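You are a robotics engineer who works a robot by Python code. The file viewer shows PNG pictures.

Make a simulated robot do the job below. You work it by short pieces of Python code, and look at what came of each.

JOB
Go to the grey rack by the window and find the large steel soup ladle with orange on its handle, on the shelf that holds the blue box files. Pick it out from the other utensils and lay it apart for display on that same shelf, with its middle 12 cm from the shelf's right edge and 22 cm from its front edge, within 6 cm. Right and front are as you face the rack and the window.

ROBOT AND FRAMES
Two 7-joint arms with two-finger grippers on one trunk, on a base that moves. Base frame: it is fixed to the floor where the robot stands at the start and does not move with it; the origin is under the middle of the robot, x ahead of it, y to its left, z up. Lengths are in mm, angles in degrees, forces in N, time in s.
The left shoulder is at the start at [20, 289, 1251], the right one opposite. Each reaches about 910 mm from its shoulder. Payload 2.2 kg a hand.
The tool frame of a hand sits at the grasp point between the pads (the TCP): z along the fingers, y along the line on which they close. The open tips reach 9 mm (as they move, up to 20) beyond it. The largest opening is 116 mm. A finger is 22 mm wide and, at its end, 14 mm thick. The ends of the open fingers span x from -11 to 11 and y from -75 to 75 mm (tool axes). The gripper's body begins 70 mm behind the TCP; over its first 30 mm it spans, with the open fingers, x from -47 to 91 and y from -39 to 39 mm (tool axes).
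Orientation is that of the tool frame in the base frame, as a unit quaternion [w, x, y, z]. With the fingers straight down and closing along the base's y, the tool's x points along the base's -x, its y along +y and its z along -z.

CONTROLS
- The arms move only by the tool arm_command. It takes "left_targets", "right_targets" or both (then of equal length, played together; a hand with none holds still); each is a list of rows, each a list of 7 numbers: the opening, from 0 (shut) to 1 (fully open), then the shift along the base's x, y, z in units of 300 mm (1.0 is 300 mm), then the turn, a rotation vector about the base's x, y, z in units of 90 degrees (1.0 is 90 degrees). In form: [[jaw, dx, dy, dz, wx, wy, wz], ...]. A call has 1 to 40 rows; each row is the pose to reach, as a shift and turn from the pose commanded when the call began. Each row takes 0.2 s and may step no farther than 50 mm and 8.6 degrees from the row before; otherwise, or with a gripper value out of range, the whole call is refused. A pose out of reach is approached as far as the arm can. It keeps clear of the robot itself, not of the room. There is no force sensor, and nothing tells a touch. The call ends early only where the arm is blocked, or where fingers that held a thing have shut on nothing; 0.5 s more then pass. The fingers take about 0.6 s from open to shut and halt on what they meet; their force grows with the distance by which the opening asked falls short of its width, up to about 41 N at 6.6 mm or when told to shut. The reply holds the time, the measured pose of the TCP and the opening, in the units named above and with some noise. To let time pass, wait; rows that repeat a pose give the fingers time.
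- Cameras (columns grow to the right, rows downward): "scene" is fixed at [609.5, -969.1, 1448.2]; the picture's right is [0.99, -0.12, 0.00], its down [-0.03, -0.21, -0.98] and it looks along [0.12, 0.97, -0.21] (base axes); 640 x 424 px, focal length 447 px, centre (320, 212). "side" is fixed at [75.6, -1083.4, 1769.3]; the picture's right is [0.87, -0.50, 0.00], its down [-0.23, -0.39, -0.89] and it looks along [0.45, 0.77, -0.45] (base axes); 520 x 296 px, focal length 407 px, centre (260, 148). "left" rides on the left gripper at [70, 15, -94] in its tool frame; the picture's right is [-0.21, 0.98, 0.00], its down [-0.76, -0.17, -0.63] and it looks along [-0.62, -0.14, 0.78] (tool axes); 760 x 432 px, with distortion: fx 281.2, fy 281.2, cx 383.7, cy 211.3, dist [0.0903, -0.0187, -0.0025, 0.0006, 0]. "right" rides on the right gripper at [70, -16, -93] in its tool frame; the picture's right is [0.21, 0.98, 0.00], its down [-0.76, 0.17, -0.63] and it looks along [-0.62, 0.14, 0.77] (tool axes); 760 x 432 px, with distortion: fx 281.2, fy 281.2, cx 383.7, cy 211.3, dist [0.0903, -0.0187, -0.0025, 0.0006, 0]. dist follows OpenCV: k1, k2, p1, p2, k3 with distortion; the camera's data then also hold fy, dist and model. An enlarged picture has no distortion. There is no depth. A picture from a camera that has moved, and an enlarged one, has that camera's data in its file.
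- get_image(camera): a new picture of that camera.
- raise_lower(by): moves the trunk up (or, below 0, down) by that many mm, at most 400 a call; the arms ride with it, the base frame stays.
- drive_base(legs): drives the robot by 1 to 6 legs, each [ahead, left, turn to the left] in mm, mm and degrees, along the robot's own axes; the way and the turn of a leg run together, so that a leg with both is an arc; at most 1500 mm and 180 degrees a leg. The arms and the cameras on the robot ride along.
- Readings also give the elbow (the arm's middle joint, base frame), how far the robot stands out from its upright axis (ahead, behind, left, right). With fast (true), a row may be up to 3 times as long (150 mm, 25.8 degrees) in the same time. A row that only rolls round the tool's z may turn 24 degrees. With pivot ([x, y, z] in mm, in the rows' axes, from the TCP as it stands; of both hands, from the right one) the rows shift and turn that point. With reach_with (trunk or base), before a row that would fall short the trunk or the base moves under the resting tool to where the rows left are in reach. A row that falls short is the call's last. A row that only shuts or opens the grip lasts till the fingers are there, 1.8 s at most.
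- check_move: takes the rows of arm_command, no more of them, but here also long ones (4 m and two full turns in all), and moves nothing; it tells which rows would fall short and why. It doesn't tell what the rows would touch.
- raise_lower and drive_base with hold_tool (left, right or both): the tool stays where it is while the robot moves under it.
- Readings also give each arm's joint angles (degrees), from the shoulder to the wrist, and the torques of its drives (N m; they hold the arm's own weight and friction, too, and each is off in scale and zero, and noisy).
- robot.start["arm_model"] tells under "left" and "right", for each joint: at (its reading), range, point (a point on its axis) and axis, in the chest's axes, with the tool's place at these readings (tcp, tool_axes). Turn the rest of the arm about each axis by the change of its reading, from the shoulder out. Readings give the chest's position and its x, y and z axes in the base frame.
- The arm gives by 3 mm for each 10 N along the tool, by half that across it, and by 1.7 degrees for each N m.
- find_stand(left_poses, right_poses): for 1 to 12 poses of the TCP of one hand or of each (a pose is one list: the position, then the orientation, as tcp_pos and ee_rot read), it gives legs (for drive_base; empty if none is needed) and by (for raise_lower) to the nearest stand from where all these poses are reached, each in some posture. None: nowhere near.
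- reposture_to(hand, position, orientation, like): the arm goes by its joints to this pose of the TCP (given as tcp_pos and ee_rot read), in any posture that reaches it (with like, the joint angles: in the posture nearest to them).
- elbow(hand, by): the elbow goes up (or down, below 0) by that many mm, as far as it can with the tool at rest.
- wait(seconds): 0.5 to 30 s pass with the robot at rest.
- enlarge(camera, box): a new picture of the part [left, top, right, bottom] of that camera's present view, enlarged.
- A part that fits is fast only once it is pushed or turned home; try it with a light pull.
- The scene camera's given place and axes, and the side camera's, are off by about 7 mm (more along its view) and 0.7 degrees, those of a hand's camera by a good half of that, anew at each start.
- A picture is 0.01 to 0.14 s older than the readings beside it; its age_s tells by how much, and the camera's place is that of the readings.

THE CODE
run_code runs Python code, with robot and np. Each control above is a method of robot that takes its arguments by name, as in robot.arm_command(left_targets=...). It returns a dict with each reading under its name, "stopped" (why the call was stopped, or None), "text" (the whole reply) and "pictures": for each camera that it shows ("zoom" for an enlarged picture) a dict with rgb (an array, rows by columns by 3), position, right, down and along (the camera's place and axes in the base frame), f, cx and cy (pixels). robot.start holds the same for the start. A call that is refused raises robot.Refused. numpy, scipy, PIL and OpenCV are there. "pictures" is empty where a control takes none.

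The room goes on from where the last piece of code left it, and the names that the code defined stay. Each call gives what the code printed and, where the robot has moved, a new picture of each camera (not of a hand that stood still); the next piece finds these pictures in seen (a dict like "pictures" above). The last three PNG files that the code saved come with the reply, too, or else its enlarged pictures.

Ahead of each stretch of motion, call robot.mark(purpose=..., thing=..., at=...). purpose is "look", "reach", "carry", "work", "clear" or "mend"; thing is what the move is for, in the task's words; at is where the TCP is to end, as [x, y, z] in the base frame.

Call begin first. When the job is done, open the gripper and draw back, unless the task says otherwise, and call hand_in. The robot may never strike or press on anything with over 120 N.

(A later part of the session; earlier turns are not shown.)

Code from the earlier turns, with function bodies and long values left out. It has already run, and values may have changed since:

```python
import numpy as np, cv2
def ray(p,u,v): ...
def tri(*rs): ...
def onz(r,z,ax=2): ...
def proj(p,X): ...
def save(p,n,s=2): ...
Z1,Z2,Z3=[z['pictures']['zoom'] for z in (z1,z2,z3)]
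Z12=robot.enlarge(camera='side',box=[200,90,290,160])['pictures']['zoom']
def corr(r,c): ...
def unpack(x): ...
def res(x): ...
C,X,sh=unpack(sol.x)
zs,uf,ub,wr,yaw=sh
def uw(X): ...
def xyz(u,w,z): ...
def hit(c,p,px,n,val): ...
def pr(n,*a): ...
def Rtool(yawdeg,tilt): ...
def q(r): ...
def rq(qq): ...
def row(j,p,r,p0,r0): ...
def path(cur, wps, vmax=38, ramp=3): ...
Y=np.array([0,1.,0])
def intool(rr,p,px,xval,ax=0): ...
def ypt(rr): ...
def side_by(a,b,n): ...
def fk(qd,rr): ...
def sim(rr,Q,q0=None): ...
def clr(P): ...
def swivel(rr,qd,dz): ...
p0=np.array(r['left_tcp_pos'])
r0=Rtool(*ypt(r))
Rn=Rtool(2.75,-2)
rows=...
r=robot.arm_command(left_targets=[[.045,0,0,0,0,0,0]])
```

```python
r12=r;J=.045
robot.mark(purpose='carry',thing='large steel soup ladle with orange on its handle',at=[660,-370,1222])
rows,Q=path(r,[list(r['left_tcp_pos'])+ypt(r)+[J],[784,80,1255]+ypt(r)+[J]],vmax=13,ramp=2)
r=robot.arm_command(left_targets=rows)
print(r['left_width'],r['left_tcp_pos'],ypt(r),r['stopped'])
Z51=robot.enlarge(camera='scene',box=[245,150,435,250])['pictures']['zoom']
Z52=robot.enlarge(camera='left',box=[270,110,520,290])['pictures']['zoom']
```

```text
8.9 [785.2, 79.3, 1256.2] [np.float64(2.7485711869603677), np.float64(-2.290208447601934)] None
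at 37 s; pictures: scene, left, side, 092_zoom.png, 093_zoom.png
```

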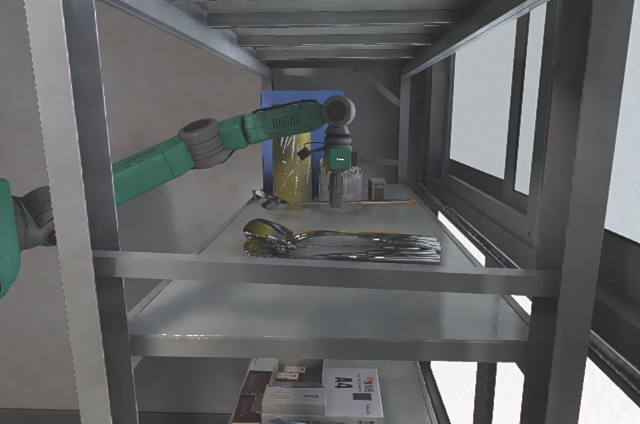

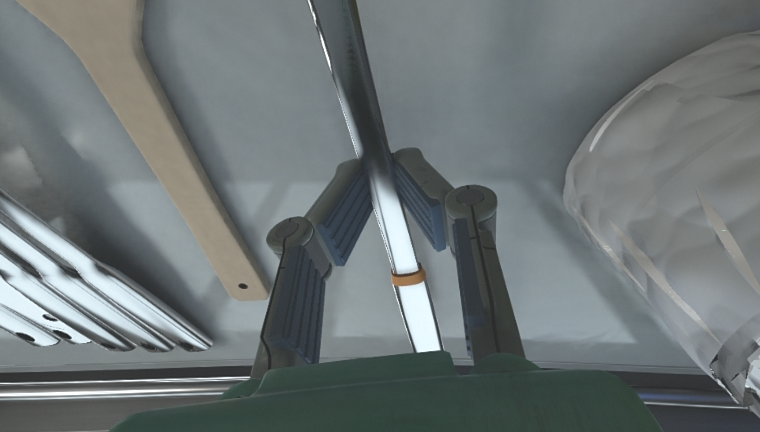

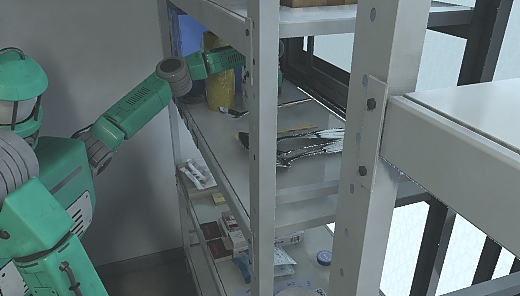

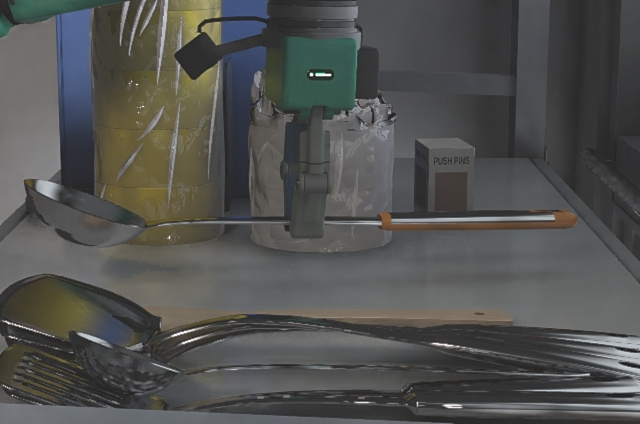

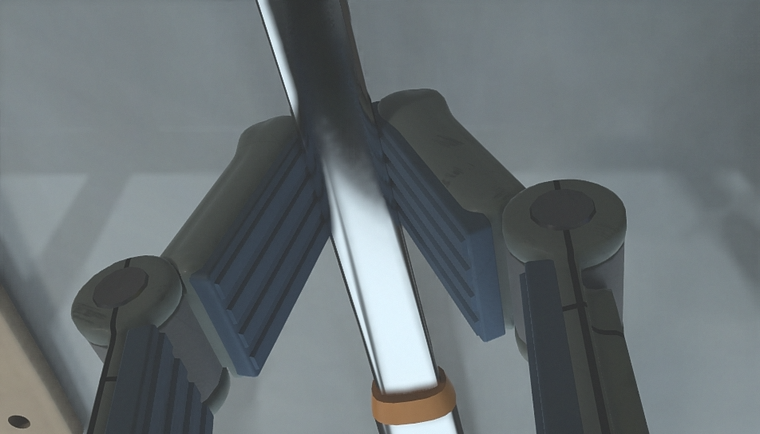

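```python
print('turner top',tri(corr(ray(Z1,95,208),C['scene']),corr(ray(Z12,235,178),C['side'])),tri(corr(ray(Z1,95,208),C['scene']),corr(ray(Z3,126,150),C['left'])))
for px in [(25,181),(577,219)]:pr('end','scene',Z51,px,Y,79.3+(px[0]-305)*.035)
T=xyz(710,-255,1222);print(T)
rows,Q=path(r,[list(r['left_tcp_pos'])+ypt(r)+[J],[778,58,1288,2.3,-2.2,J],[768,10,1301,1,-2.2,J],[718,-190,1298,-5,-2.2,J],[675,-325,1280,-8.8,-2.2,J],[660,-364,1248,-9.5,-2.2,J],[T[0],T[1],1232,-9.5,-2.2,J]],vmax=28,ramp=4)
for a,(qd,P) in zip(Q,sim(r,Q)):
    Rt=Rtool(a[3],0);print(uw(a[:3]),'bowl',uw(a[:3]+Rt.apply([158,0,23])),'elbow',uw(P[3]),qd.round()[[0,3,5]])
print(robot.check_move(left_targets=rows)['text'])
```

```text
turner top (array([ 597.8,  -43.8, 1242.7]), [0.5, 0.5]) (array([ 597.1,  -44.8, 1242.4]), [1.4, 1.4])
end [ 584.    69.5 1283.4] [ 564.4  165.4 1283.4]
end [ 986.3   88.8 1241.9] [ 957.9  251.2 1241.9]
[ 657.86961748 -369.2324016  1222.        ]
[ 760.6  206.4 1261.2] bowl [ 606.2  172.9 1238.2] elbow [ 440.8  224.5 1390.5] [ 142.   45. -104.]
[ 759.7  201.7 1270.8] bowl [ 605.2  168.3 1247.8] elbow [ 441.   220.5 1394.9] [ 142.   44. -104.]
[ 758.3  192.1 1283.6] bowl [ 603.7  159.3 1260.6] elbow [ 441.4  214.3 1401.2] [ 142.   44. -105.]
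[ 756.8  173.4 1293.8] bowl [ 602.   141.8 1270.8] elbow [ 442.   207.1 1407.6] [ 142.   44. -106.]
[ 756.1  147.4 1300.3] bowl [ 600.9  117.7 1277.3] elbow [ 443.6  197.9 1413.5] [ 142.   46. -106.]
[ 754.8  120.5 1301. ] bowl [ 599.2   92.9 1278. ] elbow [ 445.   190.8 1417.3] [ 142.   48. -105.]
[ 753.2   93.7 1300.8] bowl [ 597.3   68.1 1277.8] elbow [ 447.   182.4 1420.9] [ 141.   50. -104.]
[ 751.4   66.9 1300.6] bowl [ 595.2   43.4 1277.6] elbow [ 449.4  172.3 1424.4] [ 140.   52. -104.]
[ 749.5   40.  1300.3] bowl [ 592.9   18.8 1277.3] elbow [ 452.2  160.8 1427.6] [ 139.   53. -103.]
[ 747.4   13.2 1299.9] bowl [ 590.5   -5.8 1276.9] elbow [ 455.   147.9 1430.6] [ 138.   53. -102.]
[ 745.   -13.5 1299.3] bowl [ 587.9  -30.4 1276.3] elbow [ 457.9  133.7 1433.2] [ 137.   53. -102.]
[ 742.5  -40.3 1298.7] bowl [ 585.2  -55.  1275.7] elbow [ 460.6  118.3 1435.3] [ 135.   53. -101.]
[ 739.7  -67.  1298. ] bowl [ 582.2  -79.7 1275. ] elbow [ 463.2  101.7 1436.9] [ 134.   53. -100.]
[ 736.6  -93.7 1296.9] bowl [ 579.  -104.3 1273.9] elbow [ 465.3   84.2 1437.7] [ 133.   52. -100.]
[ 733.2 -120.3 1294.9] bowl [ 575.4 -128.7 1271.9] elbow [ 467.1   66.1 1437.5] [ 131.   51. -100.]
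[ 729.5 -146.8 1291.9] bowl [ 571.6 -153.1 1268.9] elbow [ 468.5   47.4 1436.3] [130.  49. -99.]
[ 725.5 -173.1 1287.8] bowl [ 567.6 -177.4 1264.8] elbow [ 469.4   28.1 1434. ] [128.  48. -99.]
[ 721.2 -199.1 1282.4] bowl [ 563.2 -201.7 1259.4] elbow [ 469.8    8.6 1430.4] [126.  46. -98.]
[ 716.7 -223.7 1273.1] bowl [ 558.7 -224.9 1250.1] elbow [ 470.    -9.1 1425.4] [125.  45. -98.]
[ 713.2 -240.3 1259.9] bowl [ 555.2 -240.7 1236.9] elbow [ 471.1  -18.6 1420.4] [123.  45. -96.]
[ 711.1 -249.9 1247.2] bowl [ 553.1 -250.  1224.2] elbow [ 472.5  -22.7 1416.1] [123.  46. -95.]
[ 710.3 -253.7 1237.2] bowl [ 552.3 -253.9 1214.2] elbow [ 474.   -23.  1413.3] [122.  47. -93.]
[ 710. -255. 1232.] bowl [ 552.  -255.1 1209. ] elbow [ 474.8  -22.6 1411.9] [122.  48. -93.]
every row is in reach
at 37 s; pictures: scene, side
```

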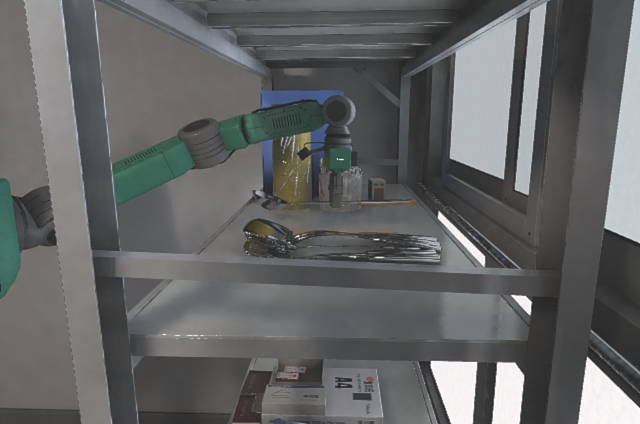

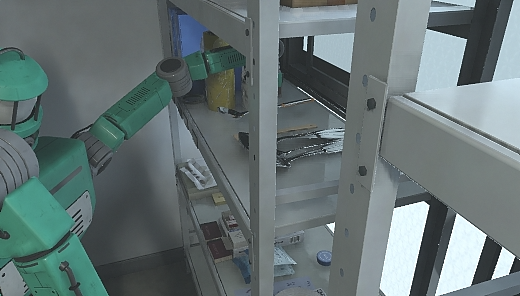

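```python
robot.mark(purpose='carry',thing='large steel soup ladle with orange on its handle',at=[658,-369,1222])
rows,Q=path(r,[list(r['left_tcp_pos'])+ypt(r)+[J],[778,58,1288,2.3,-2.2,J],[768,10,1301,1,-2.2,J],[718,-190,1298,-5,-2.2,J],[675,-325,1280,-8.8,-2.2,J],[660,-364,1248,-9.5,-2.2,J],[T[0],T[1],1222.5,-9.5,-2.2,J]],vmax=28,ramp=4)
r=robot.arm_command(left_targets=rows)
print(r['text'],ypt(r),uw(np.array(r['left_tcp_pos'])))
Z53=robot.enlarge(camera='scene',box=[150,190,490,360])['pictures']['zoom']
Z54=robot.enlarge(camera='left',box=[270,110,520,290])['pictures']['zoom']
```

```text
clock: 42.0
left_tcp_pos: [656.1, -368.8, 1222.1]
left_ee_rot: [-0.018, 0.084, 0.996, 0.001]
left_width: 8.9
left_joint angles: [121.8, 22.6, 49.0, 50.2, -49.4, -91.1, 48.7]
left_joint torques: [23.49, -1.33, 7.14, -6.9, 0.16, -0.04, -0.12]
left_elbow: [458.2, -96.4, 1413.6]
right_tcp_pos: [81.8, -638.2, 998.6]
right_ee_rot: [0.0, 0.354, 0.935, -0.001]
right_width: 114.5
right_joint angles: [142.9, -7.1, 2.0, 125.0, 14.5, -17.9, -7.9]
right_joint torques: [14.29, 1.74, -0.57, -3.83, -0.2, 0.09, -0.11]
right_elbow: [-14.1, -538.2, 1518.2]
left joints allow a turn about the tool's z of: [220.0, -130.0]
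trunk travel left (down, up): [-394.0, 96.0]
robot x, y, heading: [-50.5, -180.7, -41.1]
stands out: [709.0, 313.0, 488.0, 351.0]
chest position: [-46.8, -187.4, 1249.6]
chest axes: [[0.7487, -0.6629, -0.0048], [0.6629, 0.7487, -0.0012], [0.0044, -0.0023, 1.0]] [np.float64(-9.640465487192916), np.float64(-2.0657182142003996)] [ 708.2 -254.9 1222.1]
at 42 s; pictures: scene, left, side, 098_zoom.png, 099_zoom.png
```

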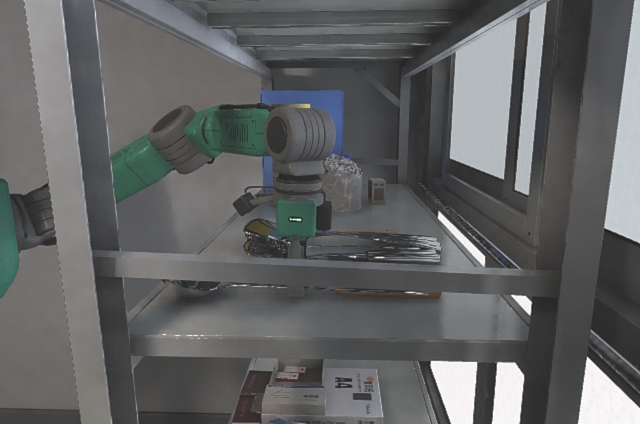

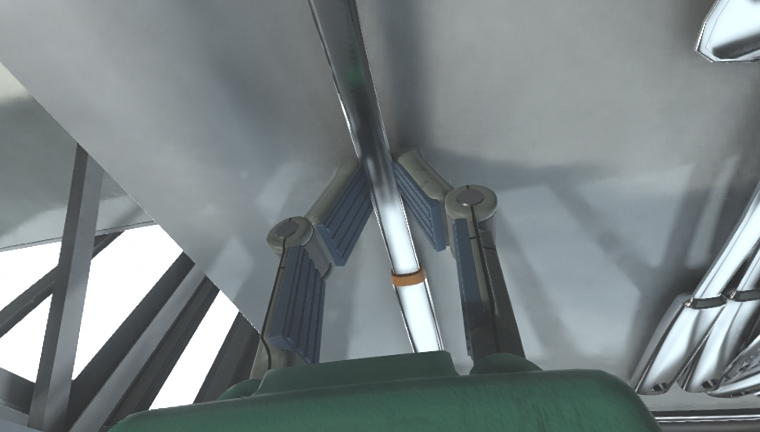

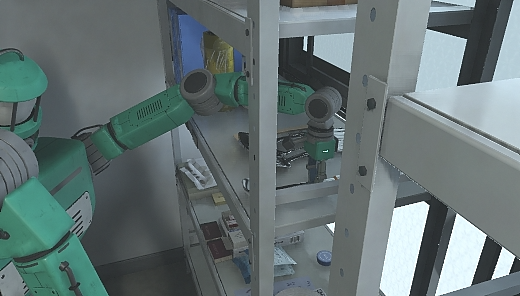

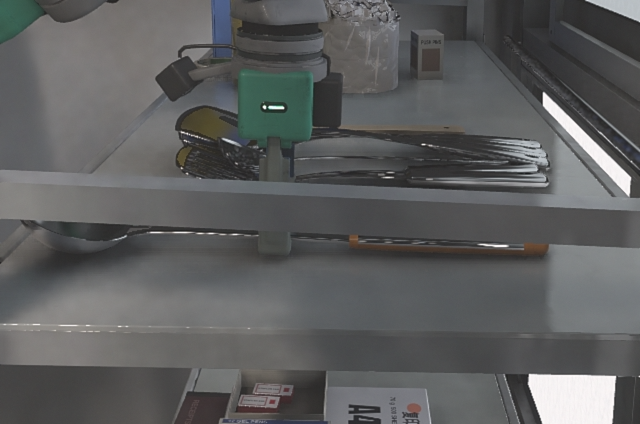

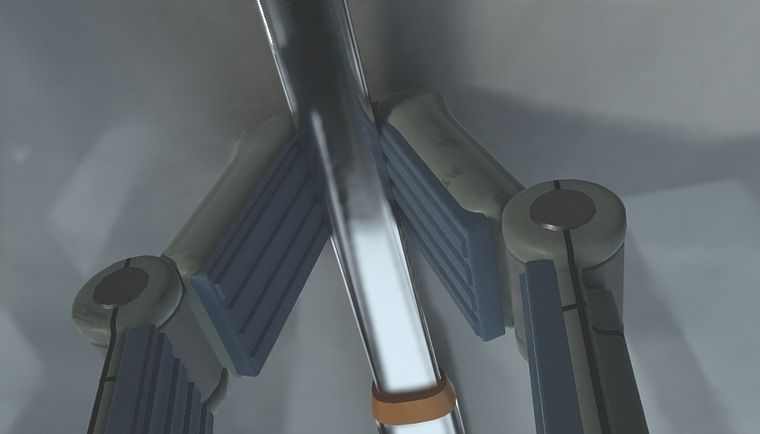

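```python
L6=seen['left']
for px in [(2,64),(76,142),(157,224),(240,311)]:print(px,uw(onz(ray(L6,*px),zs)))
p0=np.array(r['left_tcp_pos'])
rows,Q=path(r,[list(p0)+ypt(r)+[.4],list(xyz(700,-254,1265))+[-9.6,-1,.45],list(xyz(650,-248,1292))+[-10,3,.7],list(xyz(520,-228,1298))+[-12,10,1],list(xyz(400,-210,1300))+[-14,12,1]],vmax=36,ramp=3)
for a,(qd,P) in zip(Q,sim(r,Q)):
    e=uw(P[3]);w=uw(P[5]);seg=[e+(w-e)*t for t in np.linspace(0,1,20)]
    print(uw(a[:3]),'elbow',e,'wrist',w,'beam',round(min(np.hypot(max(487-s[0],s[0]-520,0),1585-s[2]) for s in seg)),qd.round()[[0,3,5]])
rows=[[.4,0,0,0,0,0,0]]+rows
print(robot.check_move(left_targets=rows)['text'])
```

```text
(2, 64) [ 637.6 -383.1 1198. ]
(76, 142) [ 667.8 -383.4 1198. ]
(157, 224) [ 715.  -382.8 1198. ]
(240, 311) [ 798.3 -381.7 1198. ]
[ 707.9 -254.8 1231. ] elbow [ 473.5  -20.6 1411.9] wrist [ 715.  -254.8 1438.5] beam 167 [122.  49. -92.]
[ 705.3 -254.6 1248.6] elbow [ 469.6  -22.  1418.8] wrist [ 711.2 -254.5 1456.1] beam 157 [123.  48. -94.]
[ 694.3 -253.4 1272.4] elbow [ 462.2  -14.2 1434.2] wrist [ 695.8 -253.3 1480. ] beam 137 [126.  50. -95.]
[ 663.4 -249.7 1289.1] elbow [ 449.7   14.8 1459.2] wrist [ 655.9 -249.6 1496.6] beam 111 [132.  62. -92.]
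[ 628.5 -245.  1293.9] elbow [ 437.    42.5 1477.5] wrist [ 612.4 -244.7 1500.8] beam 96 [138.  74. -88.]
[ 593.4 -239.6 1295.8] elbow [ 424.    65.3 1491.5] wrist [ 569.3 -239.  1502. ] beam 86 [142.  84. -86.]
[ 558.3 -234.  1297. ] elbow [ 411.1   83.8 1502.8] wrist [ 527.3 -232.9 1502.3] beam 83 [146.  92. -84.]
[ 523.2 -228.5 1297.9] elbow [ 398.5   98.4 1512.2] wrist [ 487.4 -226.9 1502.4] beam 82 [150. 100. -82.]
[ 488.  -223.2 1298.8] elbow [ 386.2  109.9 1520.4] wrist [ 449.1 -221.  1502.7] beam 91 [153. 106. -81.]
[ 452.8 -217.9 1299.5] elbow [ 373.6  119.1 1528.3] wrist [ 411.4 -215.2 1502.9] beam 112 [156. 112. -80.]
[ 426.4 -213.9 1299.8] elbow [ 364.1  124.5 1533.9] wrist [ 383.8 -210.9 1503. ] beam 131 [158. 115. -80.]
[ 408.8 -211.3 1300. ] elbow [ 357.8  127.5 1537.5] wrist [ 365.8 -208.  1503. ] beam 138 [160. 118. -80.]
[ 400. -210. 1300.] elbow [ 354.7  128.9 1539.3] wrist [ 357.  -206.6 1503.1] beam 140 [160. 119. -79.]
every row is in reach
at 42 s; pictures: scene, side
```

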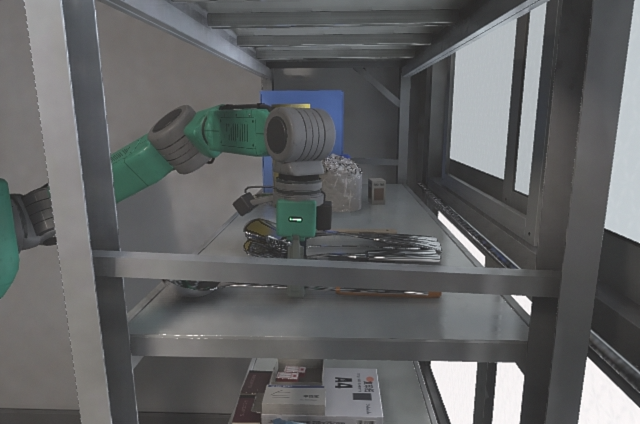

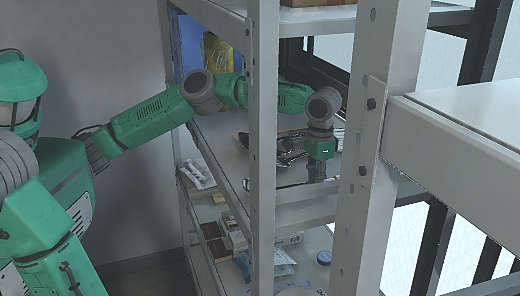

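```python
rows,Q=path(r,[list(p0)+ypt(r)+[.4],list(xyz(700,-254,1262))+[-9.6,-1,.45],list(xyz(650,-248,1286))+[-10,3,.7],list(xyz(520,-228,1290))+[-12,10,1],list(xyz(410,-210,1292))+[-14,12,1]],vmax=36,ramp=3)
robot.mark(purpose='clear',thing='large steel soup ladle with orange on its handle',at=[float(v) for v in Q[-1,:3]])
r=robot.arm_command(left_targets=[[.4,0,0,0,0,0,0]]+rows)
print(r['text'])
Z55=robot.enlarge(camera='scene',box=[220,150,480,290])['pictures']['zoom']
Z56=robot.enlarge(camera='scene',box=[130,190,490,360])['pictures']['zoom']
Z57=robot.enlarge(camera='side',box=[190,110,370,240])['pictures']['zoom']
side_by(Z1,Z55,'d1.png');save(Z56,'d2.png');save(Z57,'d3.png')
```

```text
clock: 46.3
left_tcp_pos: [371.4, -275.3, 1291.9]
left_ee_rot: [0.103, 0.118, 0.988, -0.015]
left_width: 113.6
left_joint angles: [156.7, 35.5, 56.1, 118.8, -51.7, -80.3, 92.1]
left_joint torques: [11.78, -1.86, 6.74, -7.76, -0.25, 0.07, -0.13]
left_elbow: [383.8, 69.8, 1529.1]
right_tcp_pos: [81.5, -638.3, 998.5]
right_ee_rot: [0.0, 0.354, 0.935, -0.001]
right_width: 114.5
right_joint angles: [142.7, -7.1, 2.0, 124.7, 14.5, -18.1, -7.9]
right_joint torques: [14.47, 1.51, -0.58, -3.85, -0.18, 0.11, -0.12]
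right_elbow: [-16.7, -539.9, 1517.7]
left joints allow a turn about the tool's z of: [280.0, -90.0]
trunk travel left (down, up): [-394.0, 96.0]
robot x, y, heading: [-50.5, -180.6, -41.1]
stands out: [450.0, 313.0, 559.0, 352.0]
chest position: [-49.5, -185.3, 1249.9]
chest axes: [[0.7488, -0.6628, -0.0034], [0.6628, 0.7488, -0.0009], [0.0031, -0.0016, 1.0]]
at 46 s; pictures: scene, left, side, d1.png, d2.png, d3.png
```

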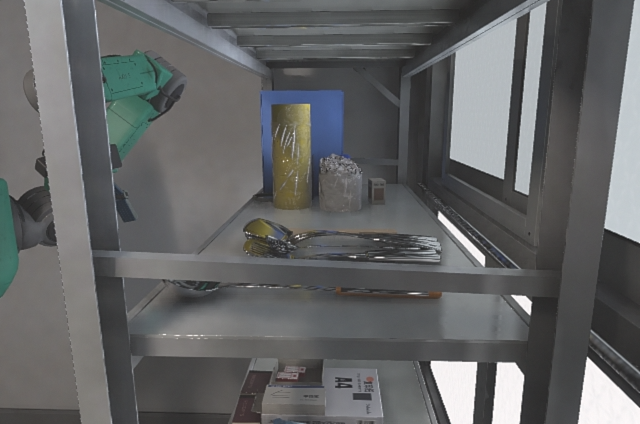

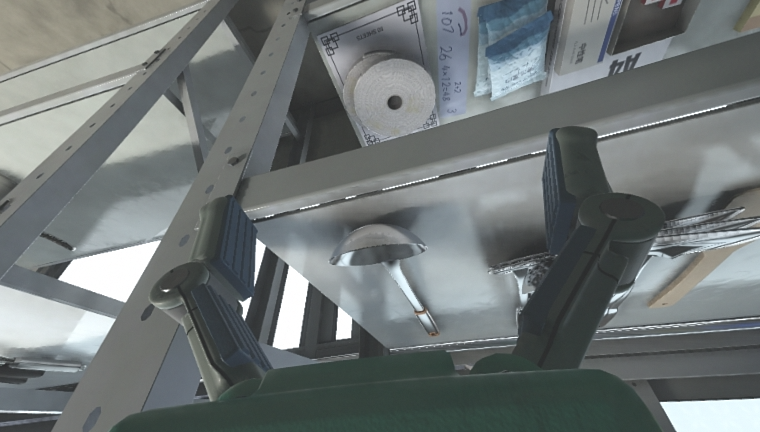

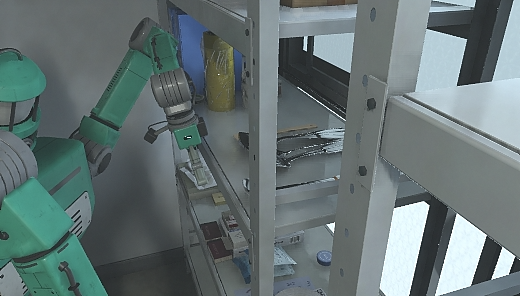

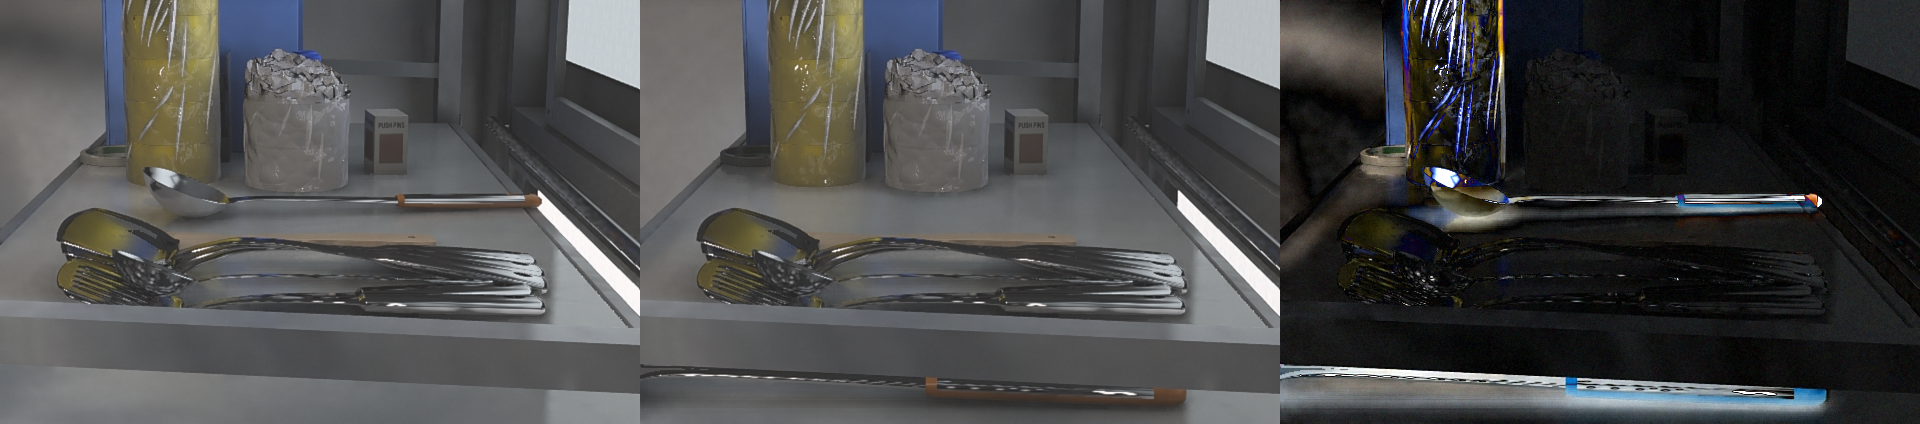

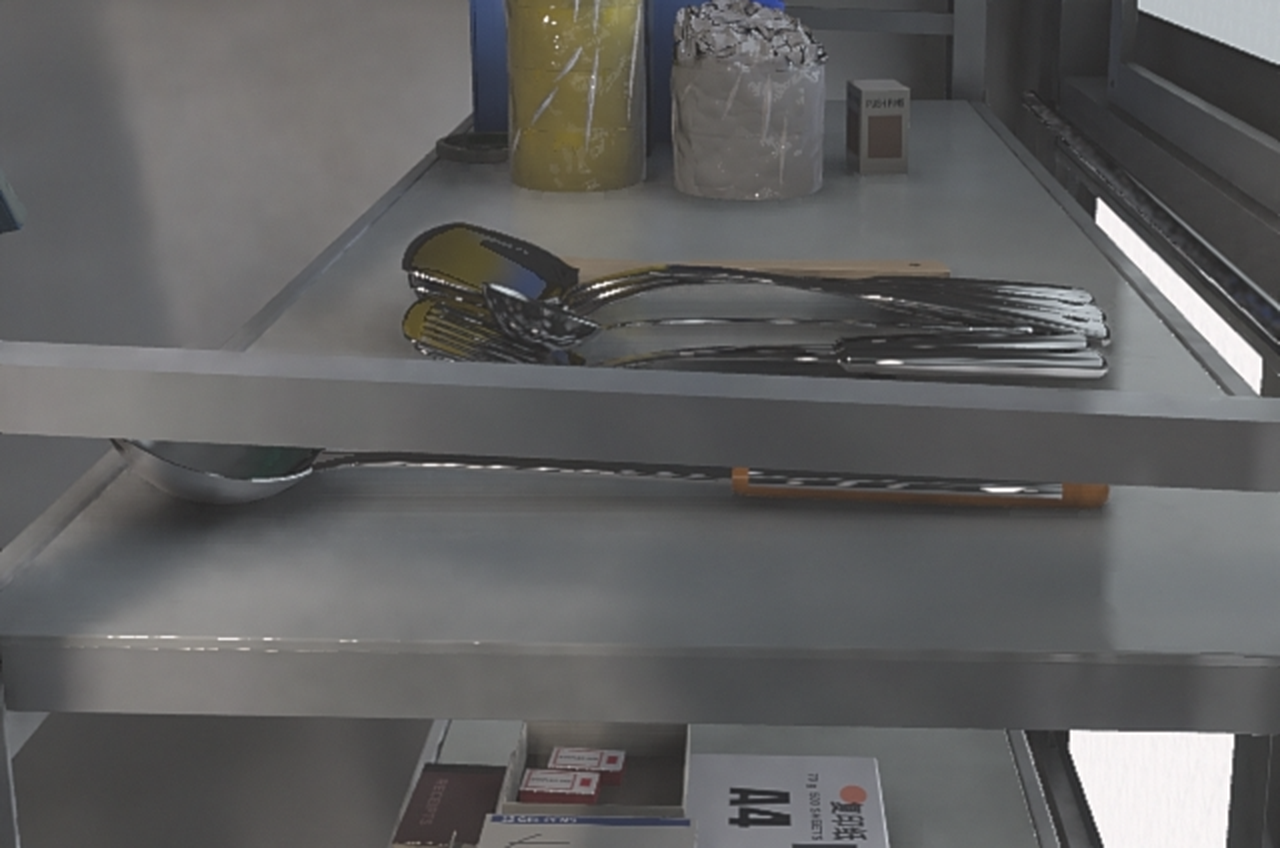

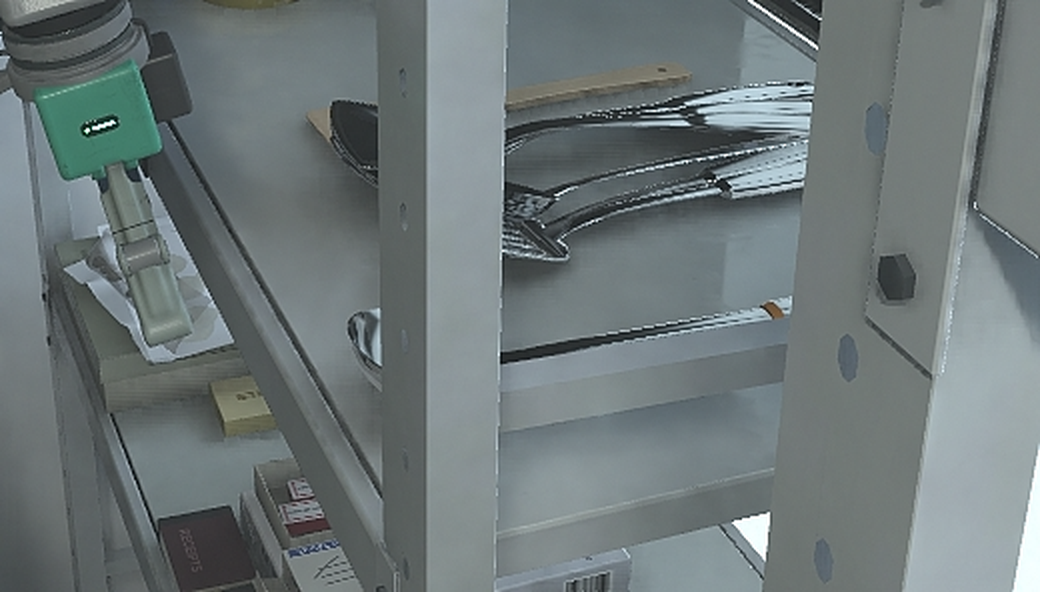

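```python
L7=seen['left']
ring,e=tri(ray(L7,421,310),corr(ray(Z56,370,237),C['scene']),corr(ray(Z57,386,154),C['side']))
tip,e2=tri(ray(L7,436,334),corr(ray(Z56,554,246),C['scene']))
print(uw(ring),e,uw(tip),e2)
d=(ring-tip);d/=np.linalg.norm(d);mid=uw(tip+200*d)
print('from front',mid[0]-487,'from right',mid[1]-wr)
```

```text
[ 766.7 -250.1 1212.8] [0.7, 1.8, 1.3] [ 913.5 -248.  1207.5] [2.6, 2.6]
from front 226.60000000000002 from right 124.57640328652934
at 46 s; pictures: none, as the robot has not moved
```

Request:
hand_in()

```text
Handed in.
```

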